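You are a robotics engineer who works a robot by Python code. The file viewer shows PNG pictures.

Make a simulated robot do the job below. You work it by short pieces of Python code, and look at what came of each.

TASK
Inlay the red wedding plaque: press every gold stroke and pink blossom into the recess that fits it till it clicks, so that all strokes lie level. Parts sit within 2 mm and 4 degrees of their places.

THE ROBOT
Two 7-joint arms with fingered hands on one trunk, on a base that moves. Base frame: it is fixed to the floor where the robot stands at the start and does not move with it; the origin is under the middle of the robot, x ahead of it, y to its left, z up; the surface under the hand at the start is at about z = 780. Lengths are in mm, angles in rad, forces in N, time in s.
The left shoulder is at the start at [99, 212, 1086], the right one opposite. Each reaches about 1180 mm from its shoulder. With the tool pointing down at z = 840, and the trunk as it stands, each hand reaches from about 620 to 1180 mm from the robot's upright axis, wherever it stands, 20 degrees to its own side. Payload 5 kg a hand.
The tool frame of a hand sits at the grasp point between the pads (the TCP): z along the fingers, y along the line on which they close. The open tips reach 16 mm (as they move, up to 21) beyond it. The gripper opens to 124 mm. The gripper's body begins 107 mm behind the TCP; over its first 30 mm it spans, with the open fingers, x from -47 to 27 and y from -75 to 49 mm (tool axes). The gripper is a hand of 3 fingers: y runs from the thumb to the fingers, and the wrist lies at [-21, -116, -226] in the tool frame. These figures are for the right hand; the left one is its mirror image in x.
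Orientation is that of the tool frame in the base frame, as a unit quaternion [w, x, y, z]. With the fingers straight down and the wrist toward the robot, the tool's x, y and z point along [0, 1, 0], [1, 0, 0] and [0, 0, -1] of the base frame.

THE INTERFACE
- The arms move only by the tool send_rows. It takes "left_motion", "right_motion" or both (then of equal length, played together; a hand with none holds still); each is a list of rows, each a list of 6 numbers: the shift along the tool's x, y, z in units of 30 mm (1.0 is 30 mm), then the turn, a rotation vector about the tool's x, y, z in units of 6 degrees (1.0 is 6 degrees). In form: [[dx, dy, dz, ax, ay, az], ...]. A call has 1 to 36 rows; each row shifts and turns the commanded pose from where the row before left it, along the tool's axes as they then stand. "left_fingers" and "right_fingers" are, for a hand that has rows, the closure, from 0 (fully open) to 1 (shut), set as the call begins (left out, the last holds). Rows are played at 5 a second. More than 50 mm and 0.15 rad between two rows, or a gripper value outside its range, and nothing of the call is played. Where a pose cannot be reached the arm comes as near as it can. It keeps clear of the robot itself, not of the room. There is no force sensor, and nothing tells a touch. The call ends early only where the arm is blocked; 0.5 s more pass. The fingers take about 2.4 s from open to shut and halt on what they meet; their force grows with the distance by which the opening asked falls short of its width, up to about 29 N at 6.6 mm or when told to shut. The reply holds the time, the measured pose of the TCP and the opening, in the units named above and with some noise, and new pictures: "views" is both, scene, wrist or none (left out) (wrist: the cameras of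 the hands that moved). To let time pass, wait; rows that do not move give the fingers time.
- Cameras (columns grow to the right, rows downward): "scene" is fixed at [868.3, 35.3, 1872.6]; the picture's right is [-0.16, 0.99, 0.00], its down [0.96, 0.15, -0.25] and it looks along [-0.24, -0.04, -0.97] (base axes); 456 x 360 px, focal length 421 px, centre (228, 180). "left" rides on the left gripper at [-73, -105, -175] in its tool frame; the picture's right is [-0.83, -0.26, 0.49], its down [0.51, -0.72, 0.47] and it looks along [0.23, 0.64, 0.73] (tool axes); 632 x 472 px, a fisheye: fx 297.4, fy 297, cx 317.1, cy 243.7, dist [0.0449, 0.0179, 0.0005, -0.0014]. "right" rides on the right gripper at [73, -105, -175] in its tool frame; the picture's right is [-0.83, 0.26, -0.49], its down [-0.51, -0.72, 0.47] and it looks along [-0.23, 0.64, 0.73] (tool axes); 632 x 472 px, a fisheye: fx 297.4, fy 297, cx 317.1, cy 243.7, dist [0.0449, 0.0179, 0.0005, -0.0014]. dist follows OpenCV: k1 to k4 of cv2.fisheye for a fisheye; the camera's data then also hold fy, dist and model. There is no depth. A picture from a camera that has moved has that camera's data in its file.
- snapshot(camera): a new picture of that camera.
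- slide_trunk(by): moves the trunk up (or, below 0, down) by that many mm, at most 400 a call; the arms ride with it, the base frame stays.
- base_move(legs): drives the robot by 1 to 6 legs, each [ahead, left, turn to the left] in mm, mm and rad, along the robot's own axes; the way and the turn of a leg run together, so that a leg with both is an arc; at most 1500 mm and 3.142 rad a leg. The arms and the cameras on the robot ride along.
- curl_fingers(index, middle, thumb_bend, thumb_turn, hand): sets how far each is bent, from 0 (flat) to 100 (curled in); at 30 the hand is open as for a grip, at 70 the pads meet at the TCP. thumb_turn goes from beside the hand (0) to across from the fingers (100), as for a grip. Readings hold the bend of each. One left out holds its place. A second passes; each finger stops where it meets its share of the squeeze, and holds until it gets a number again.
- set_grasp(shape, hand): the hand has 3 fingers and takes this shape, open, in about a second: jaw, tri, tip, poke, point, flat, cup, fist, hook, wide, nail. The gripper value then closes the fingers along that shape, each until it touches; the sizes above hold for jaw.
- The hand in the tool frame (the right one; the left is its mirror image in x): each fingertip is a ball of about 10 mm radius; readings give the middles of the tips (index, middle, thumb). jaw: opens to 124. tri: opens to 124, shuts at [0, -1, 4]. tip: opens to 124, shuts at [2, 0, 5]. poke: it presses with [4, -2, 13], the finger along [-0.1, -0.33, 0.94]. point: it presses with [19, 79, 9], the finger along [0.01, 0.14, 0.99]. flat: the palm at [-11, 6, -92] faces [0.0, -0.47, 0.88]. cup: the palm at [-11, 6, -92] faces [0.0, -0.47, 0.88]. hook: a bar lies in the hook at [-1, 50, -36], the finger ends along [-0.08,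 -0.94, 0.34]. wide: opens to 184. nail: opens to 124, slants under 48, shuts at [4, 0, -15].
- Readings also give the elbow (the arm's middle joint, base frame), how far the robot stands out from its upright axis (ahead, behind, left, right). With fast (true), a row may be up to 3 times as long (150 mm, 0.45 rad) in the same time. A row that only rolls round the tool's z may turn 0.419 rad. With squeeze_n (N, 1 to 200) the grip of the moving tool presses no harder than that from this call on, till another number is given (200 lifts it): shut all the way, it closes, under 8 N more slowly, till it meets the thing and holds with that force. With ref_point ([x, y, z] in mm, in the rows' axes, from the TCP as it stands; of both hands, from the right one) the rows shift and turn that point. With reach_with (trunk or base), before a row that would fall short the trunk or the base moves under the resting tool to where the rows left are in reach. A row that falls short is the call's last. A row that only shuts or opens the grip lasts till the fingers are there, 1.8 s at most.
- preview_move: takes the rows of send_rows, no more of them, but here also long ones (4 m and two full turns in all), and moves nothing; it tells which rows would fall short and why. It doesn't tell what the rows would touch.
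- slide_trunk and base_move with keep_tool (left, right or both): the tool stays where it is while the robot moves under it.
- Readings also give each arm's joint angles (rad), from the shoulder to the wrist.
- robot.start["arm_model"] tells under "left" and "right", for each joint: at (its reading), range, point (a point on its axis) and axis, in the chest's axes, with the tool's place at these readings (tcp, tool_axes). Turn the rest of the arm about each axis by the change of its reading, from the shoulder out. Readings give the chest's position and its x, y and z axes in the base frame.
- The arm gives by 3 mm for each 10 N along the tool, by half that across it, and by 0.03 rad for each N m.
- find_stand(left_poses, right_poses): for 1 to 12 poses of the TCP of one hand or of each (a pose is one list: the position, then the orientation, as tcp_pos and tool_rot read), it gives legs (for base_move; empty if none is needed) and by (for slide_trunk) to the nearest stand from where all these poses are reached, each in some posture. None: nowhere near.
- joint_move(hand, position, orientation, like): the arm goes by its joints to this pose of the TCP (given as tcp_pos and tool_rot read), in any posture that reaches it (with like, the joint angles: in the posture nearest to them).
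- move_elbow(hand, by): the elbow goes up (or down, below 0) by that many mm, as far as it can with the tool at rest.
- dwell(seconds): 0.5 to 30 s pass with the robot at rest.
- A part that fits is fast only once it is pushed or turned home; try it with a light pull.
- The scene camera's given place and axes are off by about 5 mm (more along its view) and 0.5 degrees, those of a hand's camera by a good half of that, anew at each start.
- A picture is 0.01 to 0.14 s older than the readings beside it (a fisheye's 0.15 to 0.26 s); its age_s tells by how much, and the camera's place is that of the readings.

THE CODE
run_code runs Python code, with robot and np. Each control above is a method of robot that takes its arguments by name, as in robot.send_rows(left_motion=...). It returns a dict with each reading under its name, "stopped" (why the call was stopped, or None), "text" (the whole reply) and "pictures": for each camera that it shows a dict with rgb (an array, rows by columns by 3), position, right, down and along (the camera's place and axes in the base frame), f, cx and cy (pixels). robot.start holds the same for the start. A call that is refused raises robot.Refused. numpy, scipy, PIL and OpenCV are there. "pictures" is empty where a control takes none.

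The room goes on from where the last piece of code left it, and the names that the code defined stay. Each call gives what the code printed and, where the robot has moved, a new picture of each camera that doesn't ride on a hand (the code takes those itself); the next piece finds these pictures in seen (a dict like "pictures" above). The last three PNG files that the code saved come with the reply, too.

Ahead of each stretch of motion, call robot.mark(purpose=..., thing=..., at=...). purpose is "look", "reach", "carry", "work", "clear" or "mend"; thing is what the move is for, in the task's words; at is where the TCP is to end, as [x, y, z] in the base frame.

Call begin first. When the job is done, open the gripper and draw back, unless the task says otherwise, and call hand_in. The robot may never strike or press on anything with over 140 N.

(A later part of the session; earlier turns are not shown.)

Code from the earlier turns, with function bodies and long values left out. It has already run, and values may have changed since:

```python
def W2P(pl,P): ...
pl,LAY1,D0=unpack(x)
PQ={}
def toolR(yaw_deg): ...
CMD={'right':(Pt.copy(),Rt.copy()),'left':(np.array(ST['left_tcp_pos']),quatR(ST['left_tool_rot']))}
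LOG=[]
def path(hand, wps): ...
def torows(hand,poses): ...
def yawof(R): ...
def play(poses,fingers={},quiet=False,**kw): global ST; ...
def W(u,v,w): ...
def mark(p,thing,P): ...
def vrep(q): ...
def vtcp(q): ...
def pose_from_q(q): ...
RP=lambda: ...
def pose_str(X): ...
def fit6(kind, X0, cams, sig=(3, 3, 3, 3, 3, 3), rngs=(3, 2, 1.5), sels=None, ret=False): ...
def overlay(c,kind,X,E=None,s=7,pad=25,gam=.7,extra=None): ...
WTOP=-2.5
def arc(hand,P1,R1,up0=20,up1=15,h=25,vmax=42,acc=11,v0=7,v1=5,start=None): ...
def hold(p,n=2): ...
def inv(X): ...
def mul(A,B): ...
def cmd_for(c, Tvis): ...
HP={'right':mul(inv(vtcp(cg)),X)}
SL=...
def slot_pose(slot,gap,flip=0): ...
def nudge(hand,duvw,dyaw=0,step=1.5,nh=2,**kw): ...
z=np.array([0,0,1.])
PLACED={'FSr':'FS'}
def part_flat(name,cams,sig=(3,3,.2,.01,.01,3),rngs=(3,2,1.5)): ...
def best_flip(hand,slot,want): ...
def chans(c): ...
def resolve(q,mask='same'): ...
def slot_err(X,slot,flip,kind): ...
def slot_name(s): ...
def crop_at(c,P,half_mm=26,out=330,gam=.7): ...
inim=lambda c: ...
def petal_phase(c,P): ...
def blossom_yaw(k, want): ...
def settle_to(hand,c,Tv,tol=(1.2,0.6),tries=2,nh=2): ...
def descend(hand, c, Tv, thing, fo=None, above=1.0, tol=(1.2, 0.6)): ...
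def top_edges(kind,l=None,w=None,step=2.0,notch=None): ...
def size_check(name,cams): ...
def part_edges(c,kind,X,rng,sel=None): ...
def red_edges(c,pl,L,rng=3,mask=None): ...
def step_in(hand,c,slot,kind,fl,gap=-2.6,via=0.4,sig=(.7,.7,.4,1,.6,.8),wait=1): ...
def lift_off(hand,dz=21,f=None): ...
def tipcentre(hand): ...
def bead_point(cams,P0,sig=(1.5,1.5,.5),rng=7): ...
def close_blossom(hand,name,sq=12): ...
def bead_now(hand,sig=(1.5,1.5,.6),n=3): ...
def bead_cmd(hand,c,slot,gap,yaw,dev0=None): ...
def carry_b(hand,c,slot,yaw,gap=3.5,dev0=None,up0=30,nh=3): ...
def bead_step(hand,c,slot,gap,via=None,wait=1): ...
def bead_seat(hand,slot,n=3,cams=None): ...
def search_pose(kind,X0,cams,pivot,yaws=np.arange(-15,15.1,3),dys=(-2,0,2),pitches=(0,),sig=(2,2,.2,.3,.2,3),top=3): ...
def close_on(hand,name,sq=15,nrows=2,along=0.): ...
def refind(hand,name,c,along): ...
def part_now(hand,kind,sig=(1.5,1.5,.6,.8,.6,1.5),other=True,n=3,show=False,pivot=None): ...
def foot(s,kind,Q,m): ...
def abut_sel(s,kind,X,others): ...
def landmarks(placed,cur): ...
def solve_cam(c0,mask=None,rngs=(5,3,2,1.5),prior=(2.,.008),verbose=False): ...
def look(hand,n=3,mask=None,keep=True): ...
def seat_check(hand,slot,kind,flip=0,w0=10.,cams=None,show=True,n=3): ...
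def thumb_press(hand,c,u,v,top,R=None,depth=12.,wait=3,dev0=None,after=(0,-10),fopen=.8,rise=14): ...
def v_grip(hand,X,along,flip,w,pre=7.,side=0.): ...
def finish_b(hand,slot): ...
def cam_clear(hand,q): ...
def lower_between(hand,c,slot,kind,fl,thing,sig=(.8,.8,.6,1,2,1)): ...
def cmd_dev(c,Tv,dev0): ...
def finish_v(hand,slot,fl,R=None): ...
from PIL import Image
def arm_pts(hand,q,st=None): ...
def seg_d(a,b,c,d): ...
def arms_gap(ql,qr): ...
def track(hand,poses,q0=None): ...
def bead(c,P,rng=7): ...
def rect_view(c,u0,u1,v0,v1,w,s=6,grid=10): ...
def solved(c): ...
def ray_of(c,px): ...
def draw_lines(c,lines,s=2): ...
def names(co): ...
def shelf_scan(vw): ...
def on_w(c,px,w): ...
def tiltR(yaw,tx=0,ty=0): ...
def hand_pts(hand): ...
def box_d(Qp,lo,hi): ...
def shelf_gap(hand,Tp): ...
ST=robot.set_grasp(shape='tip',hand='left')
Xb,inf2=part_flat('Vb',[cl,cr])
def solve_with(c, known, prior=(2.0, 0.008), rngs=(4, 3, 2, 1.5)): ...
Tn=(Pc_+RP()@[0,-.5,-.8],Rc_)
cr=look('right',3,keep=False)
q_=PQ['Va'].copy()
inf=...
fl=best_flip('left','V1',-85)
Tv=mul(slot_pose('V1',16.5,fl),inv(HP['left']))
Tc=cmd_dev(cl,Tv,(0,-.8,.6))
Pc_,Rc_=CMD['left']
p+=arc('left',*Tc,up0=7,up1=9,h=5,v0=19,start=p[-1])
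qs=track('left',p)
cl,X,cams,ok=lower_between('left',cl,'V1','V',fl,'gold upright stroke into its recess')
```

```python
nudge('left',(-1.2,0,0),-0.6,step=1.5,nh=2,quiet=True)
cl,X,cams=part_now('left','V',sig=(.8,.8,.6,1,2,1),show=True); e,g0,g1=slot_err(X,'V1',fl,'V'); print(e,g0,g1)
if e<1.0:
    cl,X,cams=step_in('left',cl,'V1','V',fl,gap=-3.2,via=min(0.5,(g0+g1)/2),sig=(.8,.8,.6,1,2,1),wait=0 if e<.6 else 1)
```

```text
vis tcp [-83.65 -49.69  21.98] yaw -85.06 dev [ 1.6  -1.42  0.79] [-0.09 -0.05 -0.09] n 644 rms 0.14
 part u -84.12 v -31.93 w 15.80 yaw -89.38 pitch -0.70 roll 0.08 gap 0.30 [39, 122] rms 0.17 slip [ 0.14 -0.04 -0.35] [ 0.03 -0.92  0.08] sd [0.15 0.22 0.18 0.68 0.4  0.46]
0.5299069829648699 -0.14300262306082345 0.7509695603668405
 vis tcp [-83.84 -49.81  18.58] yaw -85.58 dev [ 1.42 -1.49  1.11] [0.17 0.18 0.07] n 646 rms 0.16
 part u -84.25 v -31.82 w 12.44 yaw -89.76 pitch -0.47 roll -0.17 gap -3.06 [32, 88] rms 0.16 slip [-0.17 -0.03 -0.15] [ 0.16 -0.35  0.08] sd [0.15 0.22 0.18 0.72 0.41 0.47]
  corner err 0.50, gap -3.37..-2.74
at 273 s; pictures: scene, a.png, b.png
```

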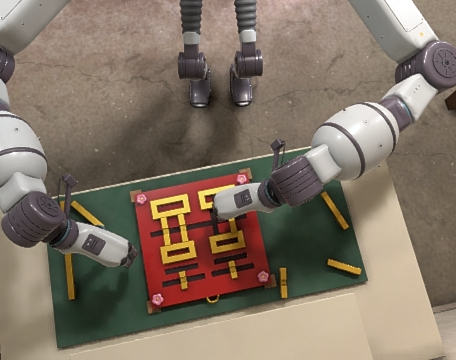

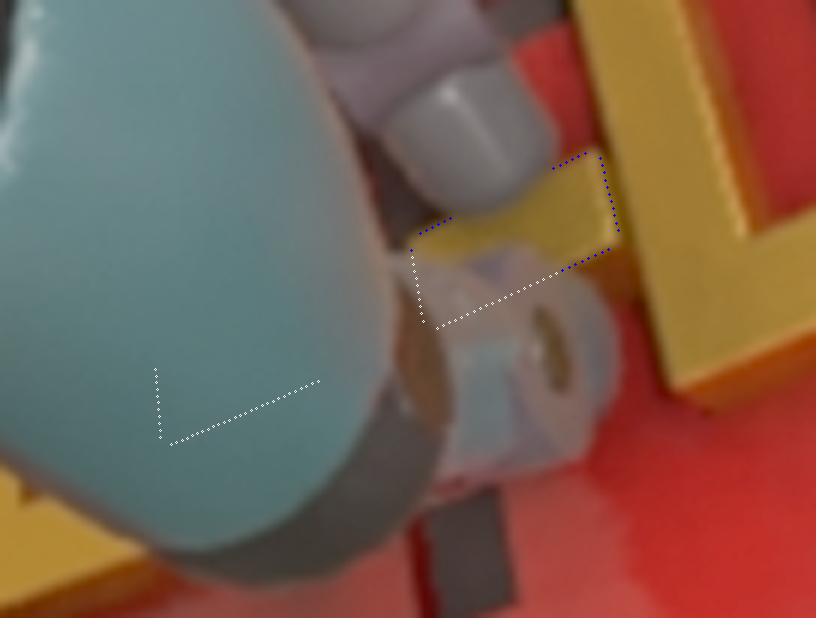

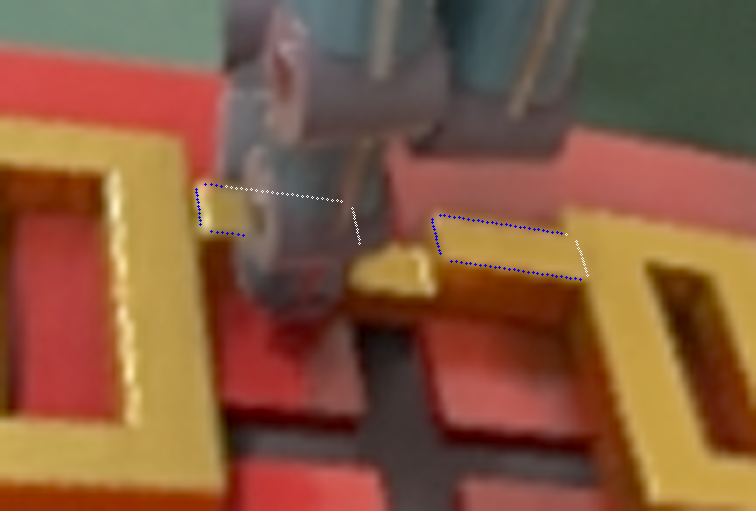

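```python
cams,X=finish_v('left','V1',fl)
```

```text
left t=274.6 tcp [-83.24 -49.01  36.68] yaw -85.58 dev [ 2.01 -0.69  1.21] [0.12 0.21 0.06] w 21.1 tips [[-1.7, 20.2, 5.2], [12.2, -4.9, -57.7], [-0.2, -20.9, 3.5]]  
V1 u -83.82 v -32.19 w 10.80 yaw -89.85 pitch 0.00 roll 0.82 [43, 100] rms 0.13 sd [0.14 0.65 0.34]
 press: give 8.8 mm [[-3.9, 4.8, 4.8], [13.6, -3.2, -65.6], [-0.1, -10.3, 3.8]]
V1 u -83.99 v -32.11 w 9.65 yaw -90.00 pitch -0.05 roll 0.52 [114, 93] rms 0.13 sd [0.13 0.62 0.34]
at 279 s; pictures: scene, a.png, b.png
```

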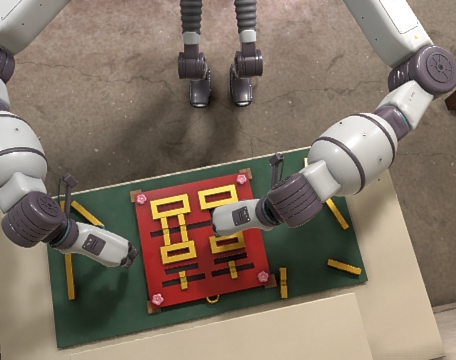

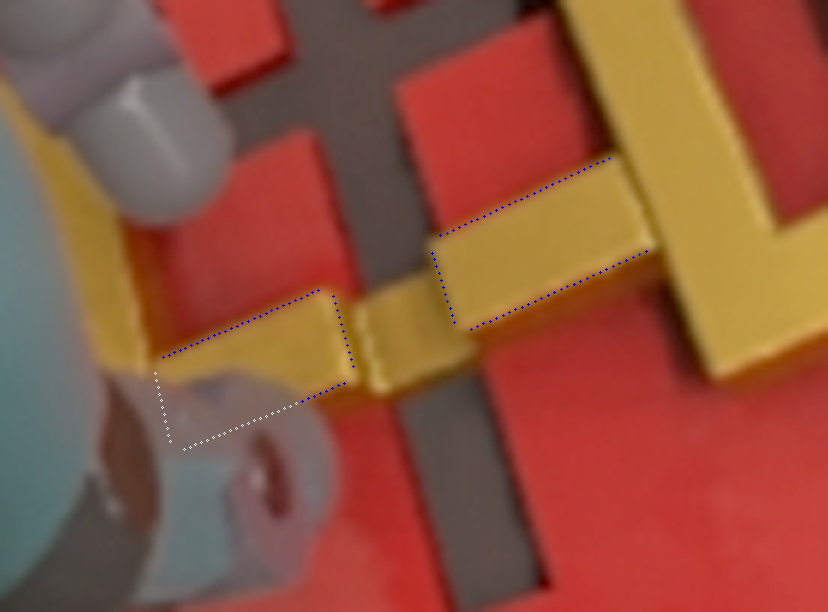

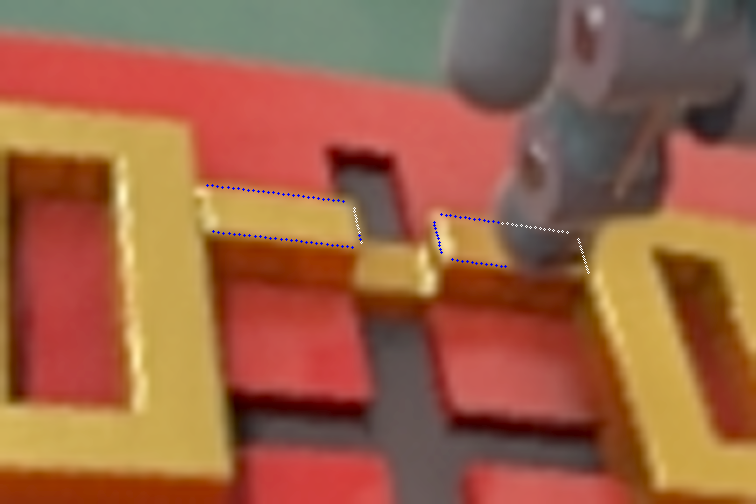

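```python
PLACED['V1']='V'; CUR={}
cl,cr=cams
BI=np.array([-2.7,21.6,7.4]); BT=np.array([-.5,-22.7,6.0])   # ball centres, left tip shape, seen-TCP axes (half way to shut in x)
def lean_grip(X,along,yaw,tx,ty,wc=-6.0):
    R=tiltR(yaw,tx,ty); Pm=X[0]+X[1]@[along,0,0]; mid=R@(BI+BT)/2; P=Pm-mid; P[2]=pl[2]+wc-min((R@BI)[2],(R@BT)[2]); return P,R
Xb=pose_from_q(PQ['Vb'])
for tx in (0,3,5):
    G=lean_grip(Xb,20.5,-94,tx,21); print(tx,W2P(pl,G[0]),W2P(pl,G[0]+G[1]@BI),W2P(pl,G[0]+G[1]@BT),'shut',(G[1]@[-3.6,12.5,7.5])[2]-(G[1]@[-.1,-14.8,5.5])[2],shelf_gap('left',G))
G=lean_grip(Xb,20.5,-94,4,21); Hv=(G[0]+RP()@[-1,-8,23],G[1])
p=arc('left',*Hv,up0=5,up1=10,h=4); print([np.round(W2P(pl,a[0])) for a in p],[shelf_gap('left',a)[0] for a in p])
qs=track('left',p+[G]); print(qs[-1],cam_clear('left',qs[-1]))
print(robot.preview_move(left_motion=torows('left',p+[G]))['text'])
```

```text
0 [-174.01  169.37    1.88] [-152.45  168.     -6.  ] [-196.53  172.63   -3.9 ] shut -3.121448676402954 (np.float64(18.6), np.float64(31.6), 150)
3 [-174.36  169.4     0.96] [-152.43  167.99   -5.77] [-196.56  172.64   -6.  ] shut -1.688399234044197 (np.float64(14.8), np.float64(30.6), 149)
5 [-174.6   169.41    1.74] [-152.44  167.99   -4.23] [-196.54  172.63   -6.  ] shut -0.7302188447870517 (np.float64(13.9), np.float64(30.3), 149)
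[array([-84., -13.,  44.]), array([-89.,  -2.,  45.]), array([-98.,  15.,  45.]), array([-110.,   36.,   46.]), array([-124.,   63.,   45.]), array([-140.,   94.,   44.]), array([-154.,  120.,   43.]), array([-165.,  141.,   41.]), array([-173.,  156.,   38.]), array([-175.,  161.,   30.]), array([-175.,  161.,   24.])] [np.float64(157.6), np.float64(151.7), np.float64(139.7), np.float64(122.6), np.float64(101.0), np.float64(75.9), np.float64(53.6), np.float64(36.2), np.float64(23.8), np.float64(20.5), np.float64(20.5)]
[ 1.79  0.55 -0.95  1.23  1.53 -1.13 -1.14] 84.51273388026318
every row is in reach
left fingertips at the last pose, as now bent (base frame): [[861.0, 159.0, 805.0], [844.0, 185.0, 866.0], [849.0, 203.0, 805.0]]
at 279 s; pictures: scene
```

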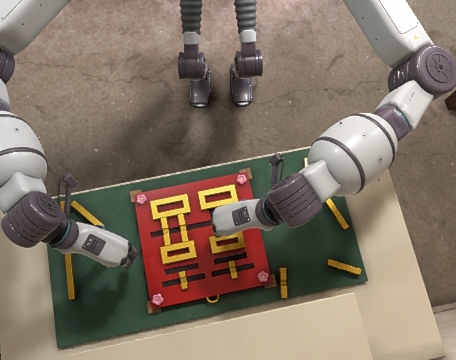

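```python
mark('reach','last gold upright stroke',G[0])
play({'left':hold(p,2)},{'left':1-23/124})
cl=look('left',3,keep=False); vrep(cl); cl=solve_with(cl,[('V',Xb)]); vrep(cl); cr=look('right',3,keep=False)
Image.fromarray(overlay(cl,'V',Xb,part_edges(cl,'V',Xb,2),s=6)).save('a.png')
draw_lines(cl,[((-302,197.5,w),(302,197.5,w)) for w in (138,150)]).save('b.png')
Image.fromarray(crop_at(cr,W(-180,170,60),260,1000)).save('c.png')
```

```text
left t=281.3 tcp [-173.81  161.34   24.48] yaw -94.02 dev [ 1.67 -0.07  0.13] [ 0.1   0.04 -0.02] w 24.0 tips [[-2.2, 21.8, 5.5], [13.1, -4.4, -56.6], [0.0, -22.4, 3.1]]  
 vis tcp [-173.22  160.3    24.84] yaw -94.16 dev [ 2.26 -1.11  0.49] [-0.17 -0.08 -0.15] n 1081 rms 0.16
 vis tcp [-173.16  160.36   24.97] yaw -94.18 dev [ 2.33 -1.05  0.62] [-0.14 -0.09 -0.18] n 1276 rms 0.18
at 281 s; pictures: scene, a.png, b.png, c.png
```

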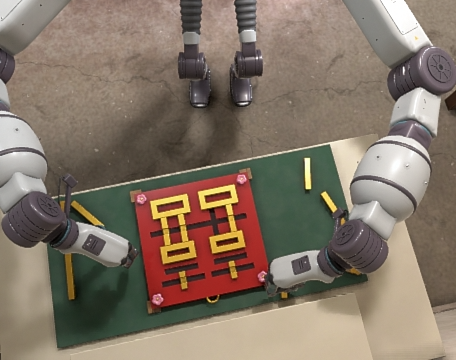

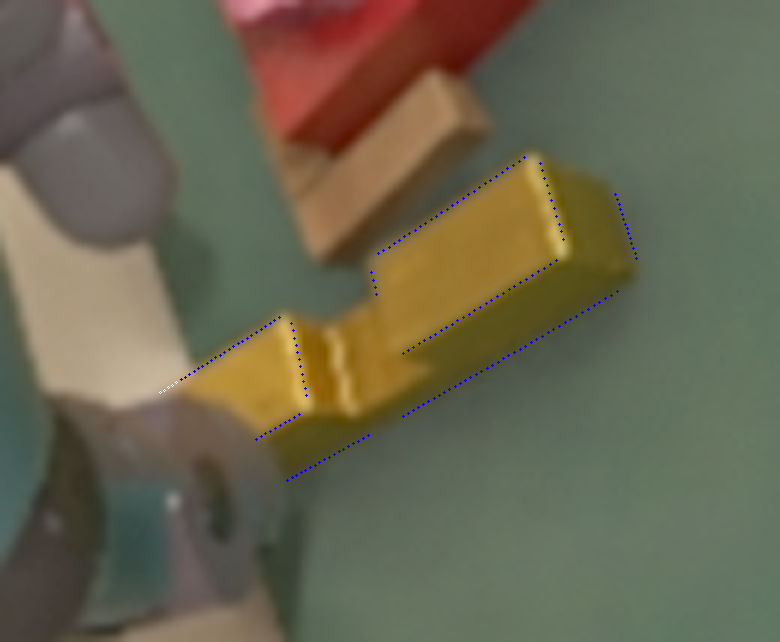

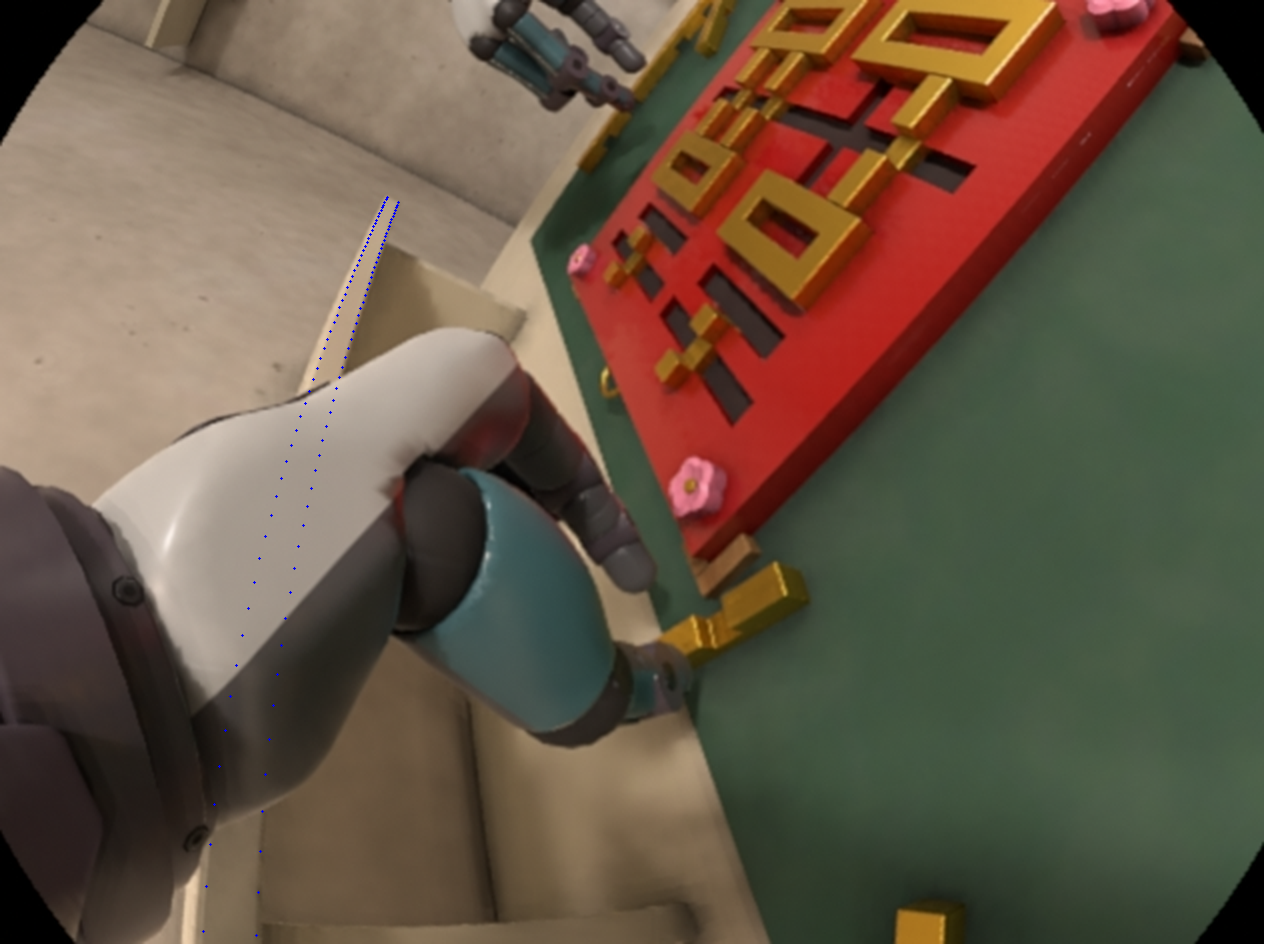

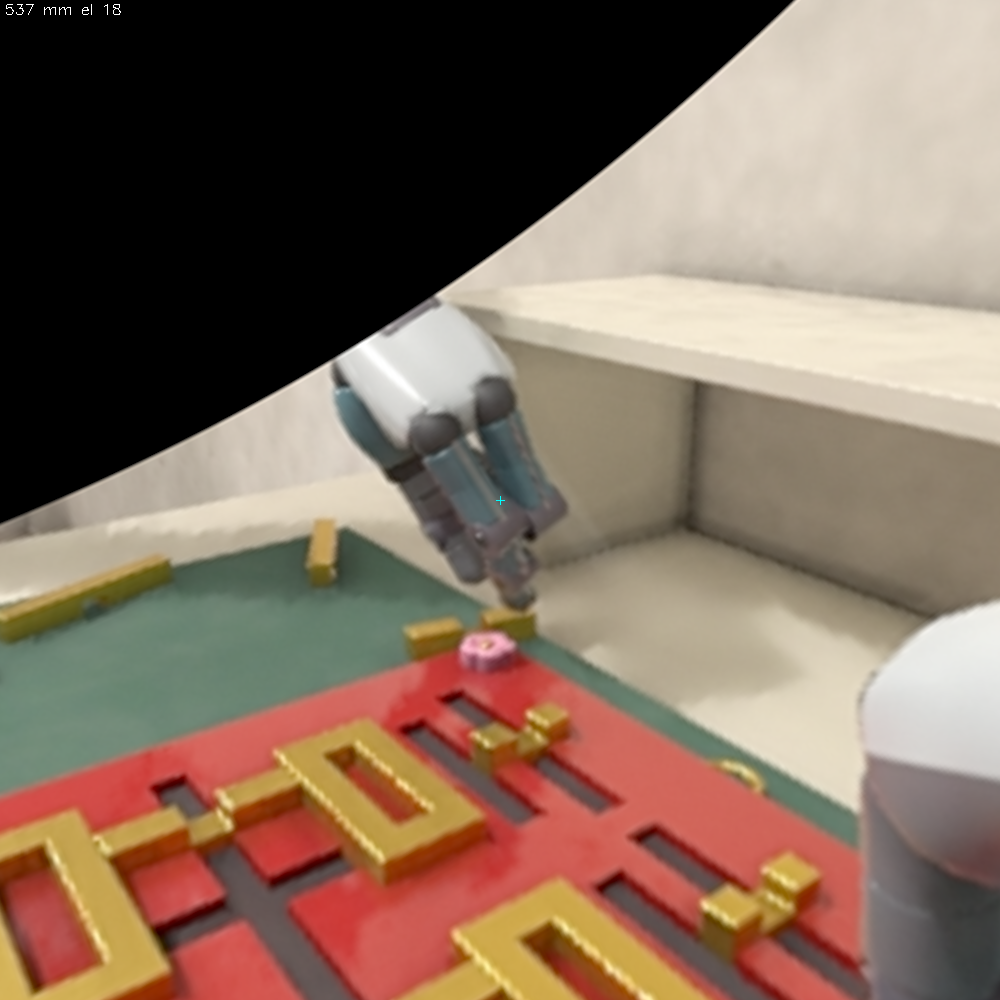

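```python
Xb,inf=part_flat('Vb',[cl,cr]); G=lean_grip(Xb,20.5,-94,4,21)
Tc=cmd_for(cl,(G[0]+.8*z,G[1]))
p=path('left',[(Tc[0]+RP()@[0,-1,13],Tc[1],7),(Tc[0]+5*z,Tc[1],4.5),(Tc[0],Tc[1],2.6)])
play({'left':hold(p,2)})
cl=look('left',3,keep=False); vrep(cl); print(W2P(pl,G[0])); cl=settle_to('left',cl,G,tol=(1.8,.8))
Image.fromarray(crop_at(cl,Xb[0],80,800)).save('a.png')
```

```text
Vb u -178.39 v 150.03 w -2.47 yaw 79.09 pitch -0.00 roll -0.00 [194, 181] rms 0.17
left t=283.0 tcp [-174.52  168.86    2.78] yaw -94.02 dev [ 2.31 -1.44  1.25] [-0.04 -0.05 -0.2 ] w 24.0 tips [[-2.2, 21.8, 5.5], [13.1, -4.4, -56.6], [0.0, -22.4, 3.1]]  
 vis tcp [-175.42  167.88    1.56] yaw -94.10 dev [ 1.42 -2.42  0.03] [-0.27 -0.18 -0.27] n 893 rms 0.17
[-174.51  169.25    1.35]
at 283 s; pictures: scene, a.png
```

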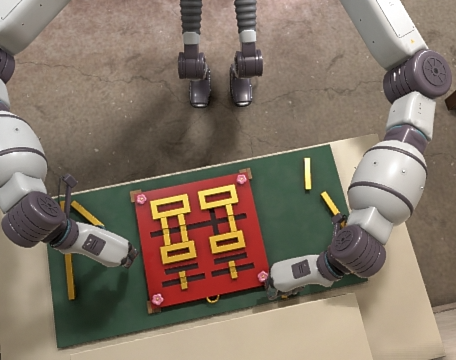

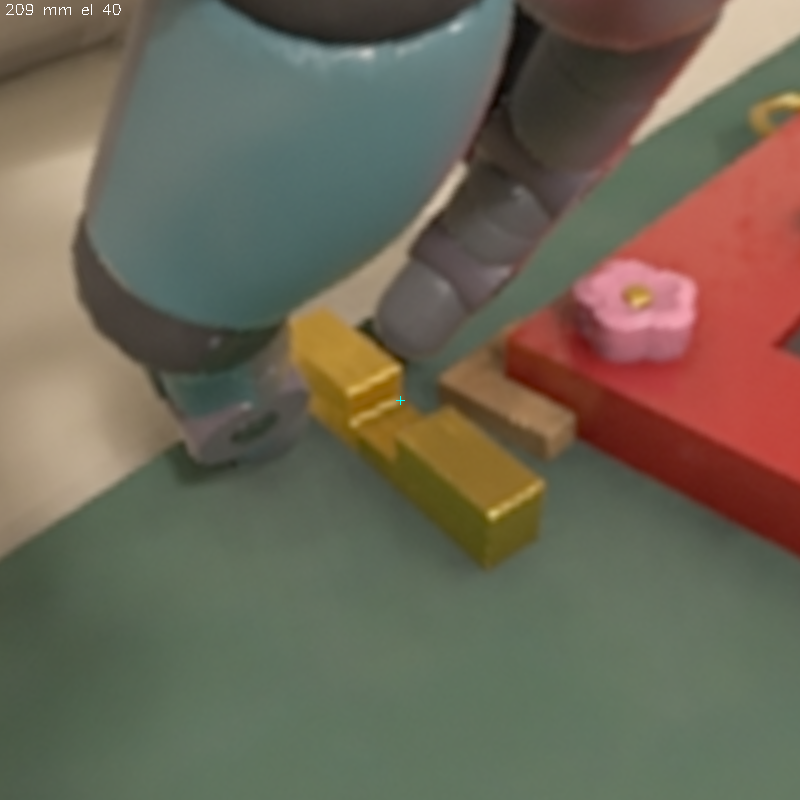

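```python
cl,X,inf=close_on('left','Vb',sq=15,along=20)
cr=look('right',3,keep=False); X2,inf2=fit6('V',X,[cl,cr],(1,1,.5,2,1,1)); print(pose_str(X2),inf2['n'],inf2['rms'])
```

```text
left t=284.7 tcp [-174.39  168.92    2.48] yaw -93.92 dev [ 2.44 -1.38  0.95] [-0.16 -0.2  -0.1 ] w 9.0 tips [[-3.5, 11.6, 5.0], [12.9, -3.9, -67.0], [0.0, -16.2, 3.2]]  
 vis tcp [-175.22  167.86    1.15] yaw -94.11 dev [ 1.62 -2.44 -0.38] [-0.27 -0.16 -0.29] n 897 rms 0.17
Vb u -180.56 v 149.88 w -2.53 yaw 77.33 pitch 0.04 roll 0.41 [170] rms 0.29  in hand [-18.3   -4.3   -3.42]
u -180.58 v 149.72 w -2.38 yaw 77.17 pitch 0.21 roll 2.51 [168, 132] 0.14290775023208013
at 285 s; pictures: scene, c.png
```

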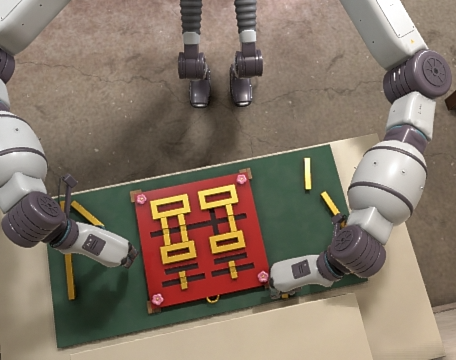

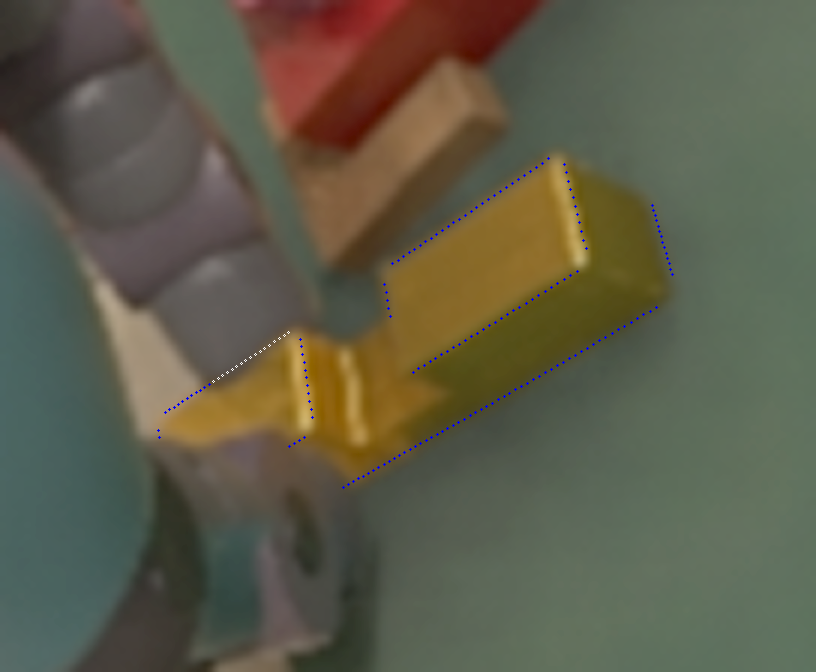

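```python
HP['left']=mul(inv(vtcp(cl)),X2)
fl=best_flip('left','V2',-85); CUR={'V2':'V'}
Tv=mul(slot_pose('V2',16.0,fl),inv(HP['left'])); Tc=cmd_dev(cl,Tv,(.8,-1.6,.9)); print(fl,yawof(Tv[1]),W2P(pl,Tv[0]))
Pc_,Rc_=CMD['left']
p=[(Pc_+RP()@np.array(d,float),Rc_) for d in ((0,0,4),(0,-1,11),(0,-5,21),(1,-13,32))]
p+=arc('left',*Tc,up0=6,up1=9,h=5,v0=15,start=p[-1])
print([np.round(W2P(pl,a[0])) for a in p],min(shelf_gap('left',a)[0] for a in p))
qs=track('left',p); print(qs[-1],cam_clear('left',qs[-1]),min(arms_gap(q,np.array(ST['right_joint angles'])) for q in qs))
mark('carry','gold upright stroke',Tc[0])
play({'left':hold(p,3)})
cl,X,cams=part_now('left','V',sig=(1.5,1.5,.8,1.5,3,2),show=True,pivot=20 if (HP['left'][1].T@-HP['left'][0])[0]>0 else -20); print('  corner err %.2f, gap %.2f..%.2f'%slot_err(X,'V2',fl,'V'))
```

```text
0 -81.26156853703809 [-38.91 -13.03  35.15]
[array([-177.,  170.,    6.]), array([-177.,  169.,   13.]), array([-177.,  165.,   23.]), array([-176.,  157.,   34.]), array([-169.,  149.,   43.]), array([-155.,  131.,   44.]), array([-136.,  108.,   46.]), array([-114.,   81.,   46.]), array([-91.,  52.,  47.]), array([-72.,  28.,  46.]), array([-57.,   9.,  46.]), array([-45.,  -5.,  45.]), array([-40., -11.,  40.]), array([-40., -11.,  34.])] 15.2
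[ 1.8   0.59 -1.13  1.83  1.07 -1.04 -0.21] 106.49282019767097 (np.float64(153.506801437813), 3, 3)
left t=288.3 tcp [-36.27 -13.62  35.28] yaw -81.10 dev [ 3.43 -2.18  1.03] [-0.15  0.02 -0.13] w 8.4 tips [[-3.5, 11.6, 5.0], [13.5, -1.7, -71.1], [-1.1, -16.5, 2.6]]  
 vis tcp [-37.75 -14.38  34.65] yaw -80.99 dev [ 1.96 -2.95  0.4 ] [-0.17 -0.02 -0.02] n 831 rms 0.17
 part u -37.88 v -33.54 w 30.52 yaw 92.27 pitch -0.04 roll -1.45 gap 15.02 [179, 103] rms 0.21 slip [-0.28 -0.83 -0.52] [-1.6  -0.15  2.01] sd [0.13 0.11 0.13 0.51 0.27 0.27]
  corner err 3.89, gap 14.82..15.22
at 288 s; pictures: scene, a.png, b.png
```

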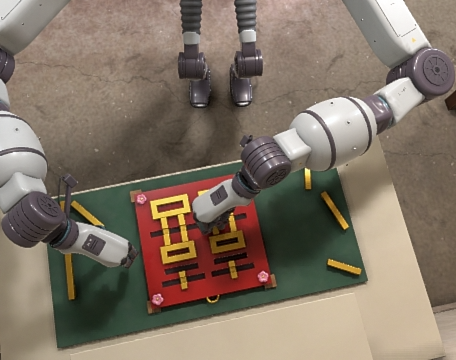

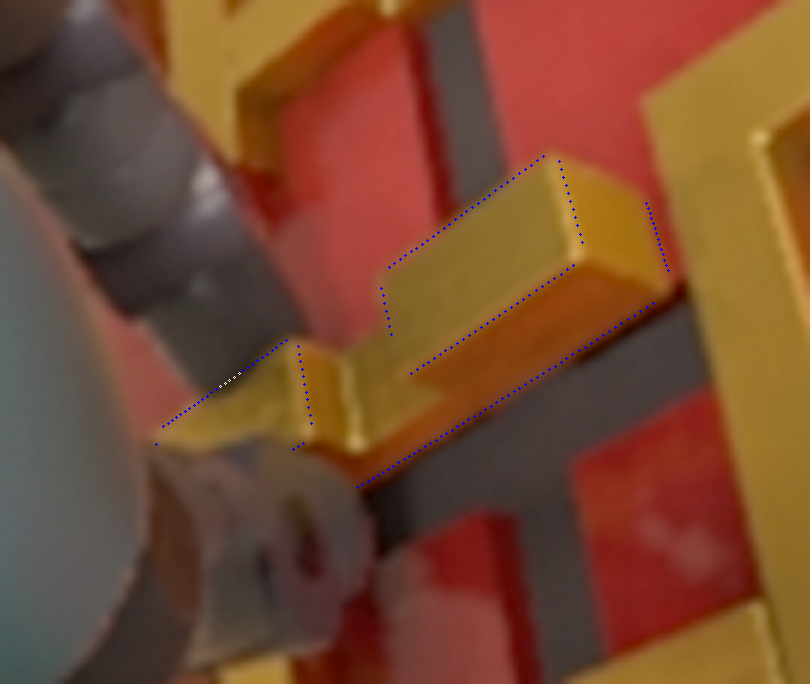

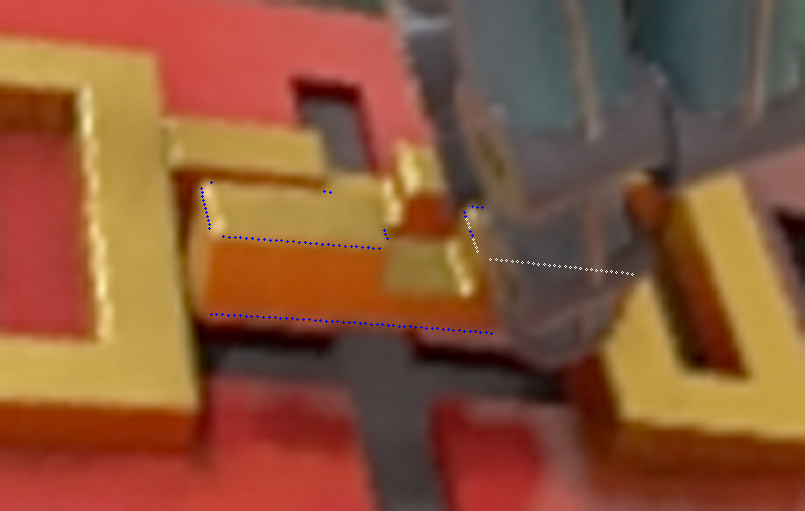

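```python
cl,X,cams,ok=lower_between('left',cl,'V2','V',fl,'gold upright stroke into its recess'); print(ok)
```

```text
vis tcp [-39.92 -12.3   31.82] yaw -82.86 dev [ 1.   -2.49  0.62] [-0.25  0.09  0.38] n 824 rms 0.16
 part u -40.80 v -31.40 w 27.69 yaw 90.61 pitch 0.00 roll -0.20 gap 12.19 [179, 105] rms 0.22 slip [ 0.06  0.03 -0.08] [-0.17 -0.13  0.22] sd [0.13 0.11 0.13 0.48 0.26 0.25]
  corner err 1.18, gap 12.16..12.21
 vis tcp [-38.28 -12.17  21.18] yaw -83.92 dev [ 1.57 -1.84  0.97] [ 0.06  0.08 -0.05] n 803 rms 0.16
 part u -39.66 v -31.79 w 17.32 yaw 90.11 pitch 0.44 roll 0.06 gap 1.82 [151, 129] rms 0.12 slip [-0.56  0.11  0.3 ] [-0.23  0.55  0.54] sd [0.12 0.11 0.12 0.46 0.29 0.28]
  corner err 0.35, gap 1.54..2.10
 vis tcp [-38.64 -12.41  19.24] yaw -83.97 dev [ 1.46 -1.95  3.31] [0.11 0.01 0.06] n 794 rms 0.16
 part u -39.99 v -31.86 w 15.49 yaw 90.42 pitch 0.16 roll -0.01 gap -0.01 [122, 103] rms 0.18 slip [ 0.14 -0.03  0.28] [-0.03  0.24  0.31] sd [0.11 0.12 0.13 0.49 0.3  0.3 ]
  corner err 0.30, gap -0.12..0.09
False
at 293 s; pictures: scene, a.png, b.png
```

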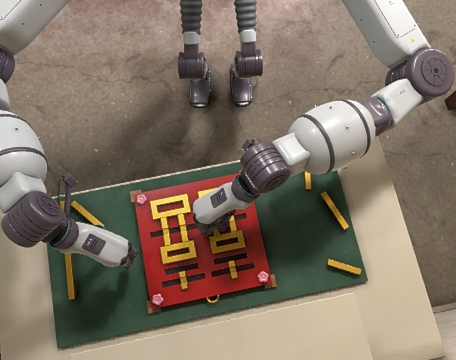

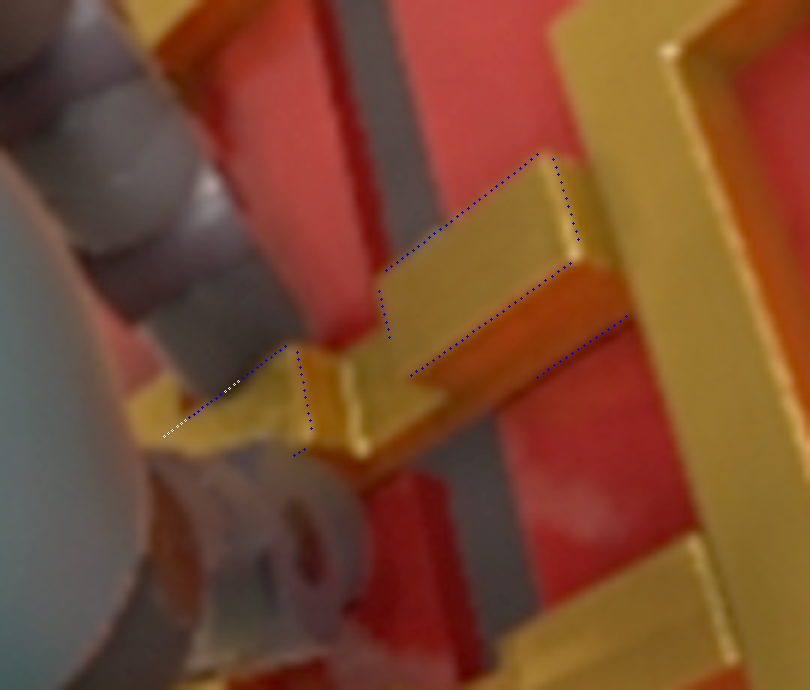

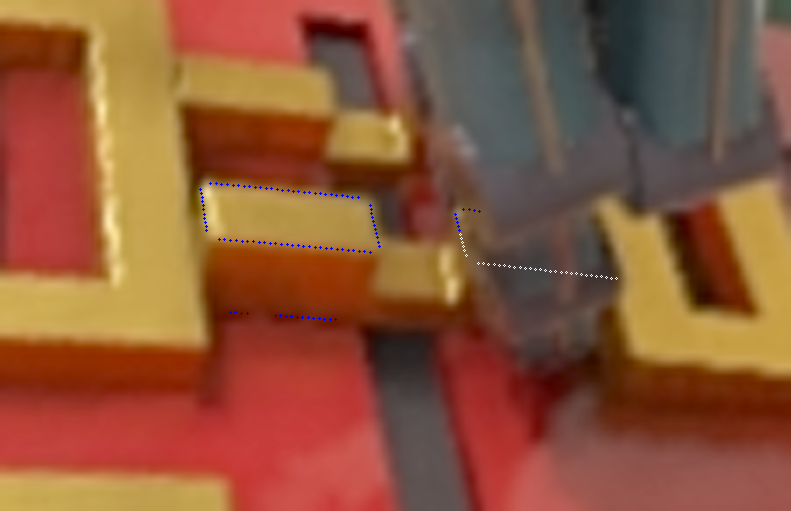

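```python
cl=look('left',8,keep=False); cr=look('right',8,keep=False); vrep(cl)
X3,inf=fit6('V',X,[cl,cr],(1,1,1,2,2,2)); print(pose_str(X3),inf['n'],inf['rms'])
for c_ in (cl,cr):
    X4,inf=fit6('V',X3,[c_],(1,1,.05,.3,.3,2)); print(pose_str(X4),inf['n'],inf['rms'])
Image.fromarray(np.hstack([rect_view(c_,-62,-18,-75,10,0,s=14,grid=10) for c_ in (cl,cr)])).save('a.png')
print(ST['left_fingertips'],ST['left_width'],[(round(g[1],1),np.round(W2P(pl,g[3][0])-W2P(pl,g[2][0]),1)) for g in LOG[-5:]])
```

```text
vis tcp [-38.64 -12.41  19.24] yaw -83.97 dev [ 1.46 -1.95  3.3 ] [0.11 0.01 0.06] n 794 rms 0.17
u -40.03 v -31.86 w 15.50 yaw 90.49 pitch 0.10 roll -0.04 [125, 109] 0.16207058414371567
u -39.98 v -31.88 w 15.50 yaw 90.34 pitch 0.14 roll -0.02 [136] 0.156454704871796
u -40.17 v -31.82 w 15.50 yaw 90.90 pitch 0.10 roll -0.07 [118] 0.1533764674926185
[[-3.5, 11.6, 5.0], [13.5, -1.7, -71.1], [-1.1, -16.5, 2.6]] 8.4 [(284.7, array([ 2.4, -1.4,  1. ])), (288.3, array([ 3.4, -2.2,  1. ])), (289.2, array([ 1.5, -0.6,  1.7])), (291.5, array([ 1.9, -0.5,  0.9])), (292.8, array([ 2.2, -1.3,  3.3]))]
at 293 s; pictures: a.png
```

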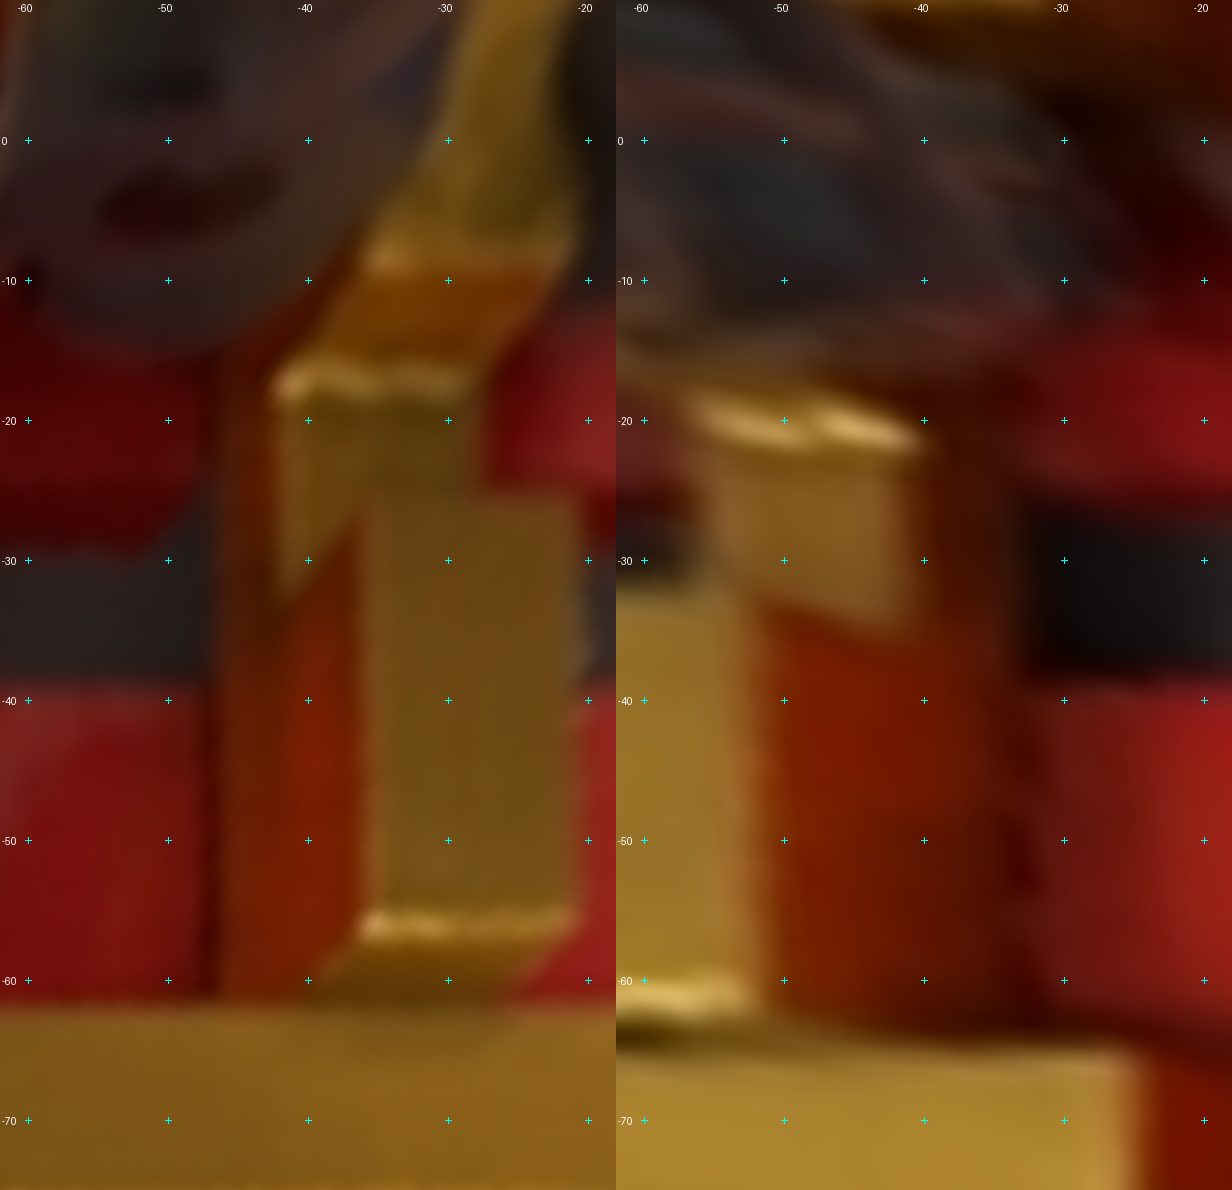

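```python
nudge('left',(.7,0,.6),-0.8,step=1.5,nh=2,quiet=True)
cl,X,cams=part_now('left','V',sig=(.8,.8,.6,1,2,1),show=True); e,g0,g1=slot_err(X,'V2',fl,'V'); print(e,g0,g1)
```

```text
vis tcp [-38.63 -12.69  19.14] yaw -84.54 dev [ 0.77 -2.22  2.6 ] [0.19 0.04 0.29] n 789 rms 0.16
 part u -39.99 v -31.93 w 15.26 yaw 89.90 pitch 0.03 roll 0.45 gap -0.24 [107, 83] rms 0.13 slip [ 0.2  -0.19 -0.12] [ 0.38 -0.13  0.06] sd [0.12 0.12 0.13 0.52 0.3  0.3 ]
0.22518418780034022 -0.308915478385849 -0.16154286142820418
at 294 s; pictures: scene, a.png, b.png
```

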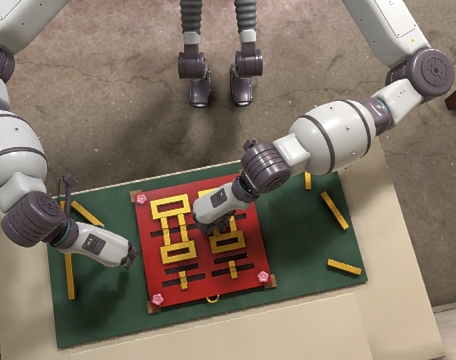

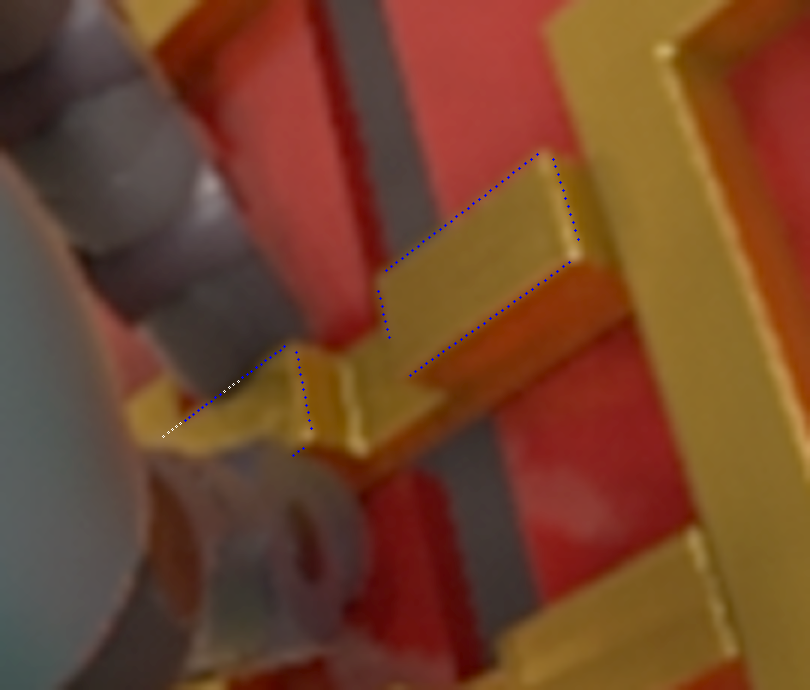

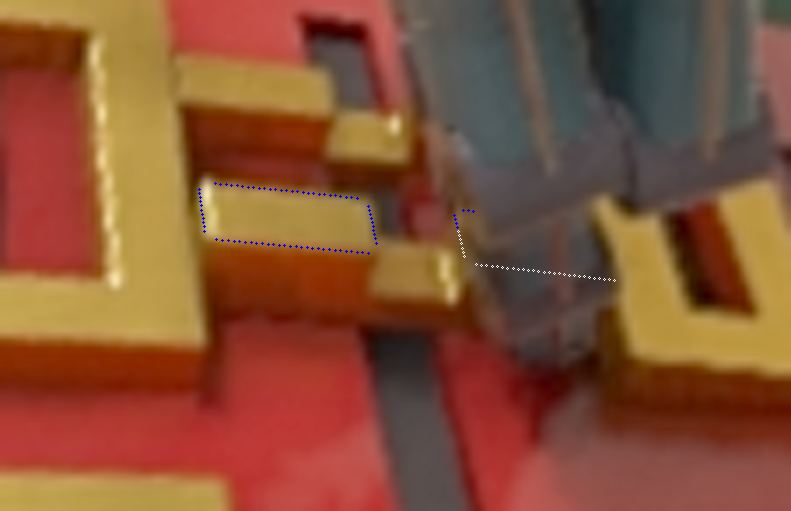

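```python
Pc_,Rc_=CMD['left']
play({'left':[(Pc_+RP()@[-.3,0,.8],Rc_)]*3},{'left':1-20/124})
cams,X=seat_check('left','V2','V',fl,11.,n=3); vrep(cams[0])
X5,inf=fit6('V',slot_pose('V2',-.3,fl),cams,(1,1,1,2,2,2)); print(pose_str(X5),inf['n'],inf['rms'])
```

```text
left t=295.1 tcp [-38.16 -11.52  19.08] yaw -84.64 dev [ 1.54 -1.05  1.74] [0.16 0.07 0.19] w 20.8 tips [[-4.6, 17.8, 6.0], [13.5, -1.7, -71.1], [-1.3, -22.5, 2.9]]  
V2 u -40.13 v -32.18 w 10.77 yaw 89.58 pitch 0.11 roll -0.08 [120, 75] rms 0.15 sd [0.15 0.49 0.37]
 vis tcp [-37.99 -12.37  19.3 ] yaw -84.72 dev [ 1.71 -1.91  1.97] [ 0.22 -0.01  0.11] n 776 rms 0.16
u -40.12 v -32.26 w 10.89 yaw 89.59 pitch 0.10 roll -0.63 [134, 86] 0.12712230830457907
at 295 s; pictures: scene, a.png, b.png
```

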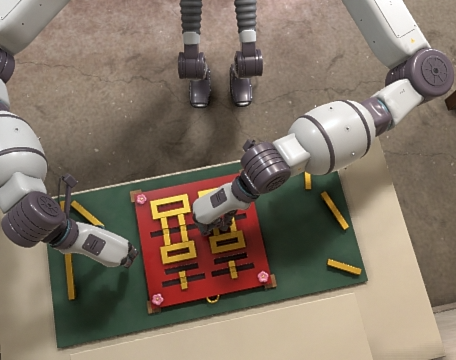

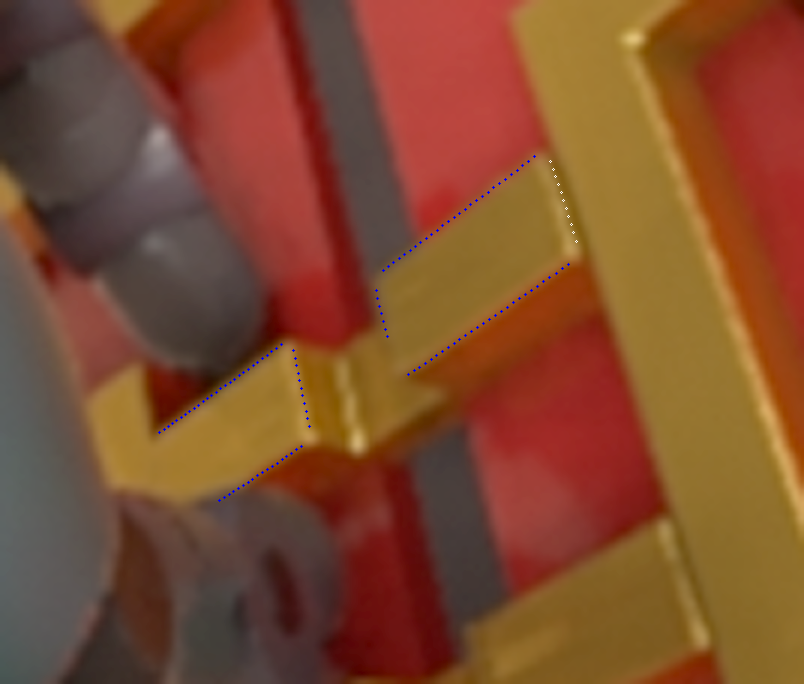

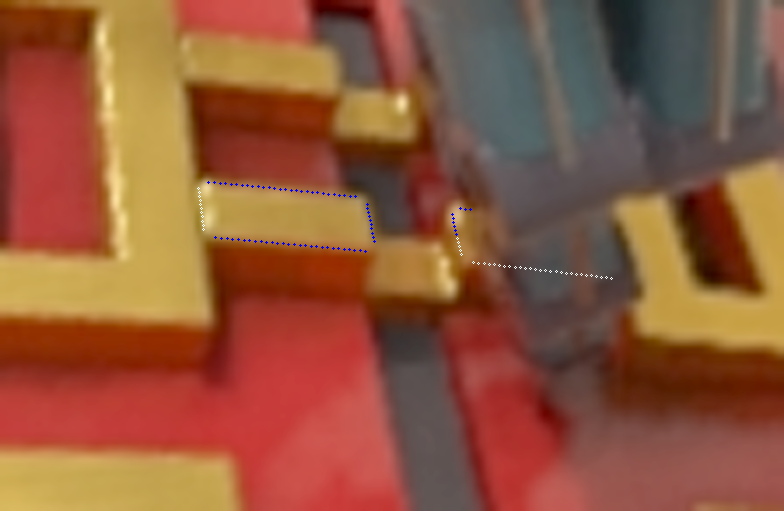

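```python
Pc_,Rc_=CMD['left']
play({'left':[(Pc_+18*s*z,Rc_) for s in (.25,.65,.92,1)]},quiet=True)
thumb_press('left',cams[0],SL['V2'][0],SL['V2'][1],3.8,R=toolR(-85),after=(16,-6),rise=11,depth=12,dev0=(1.2,-1.5,.7),wait=5)
cams,X=seat_check('left','V2','V',fl,10.)
```

```text
press: give 9.5 mm [[-4.1, 5.2, 5.6], [13.2, -3.3, -71.3], [0.9, -7.5, 2.7]]
V2 u -40.00 v -32.15 w 9.65 yaw 89.76 pitch 0.01 roll -0.65 [113, 93] rms 0.12 sd [0.12 0.61 0.31]
at 300 s; pictures: scene, a.png, b.png
```

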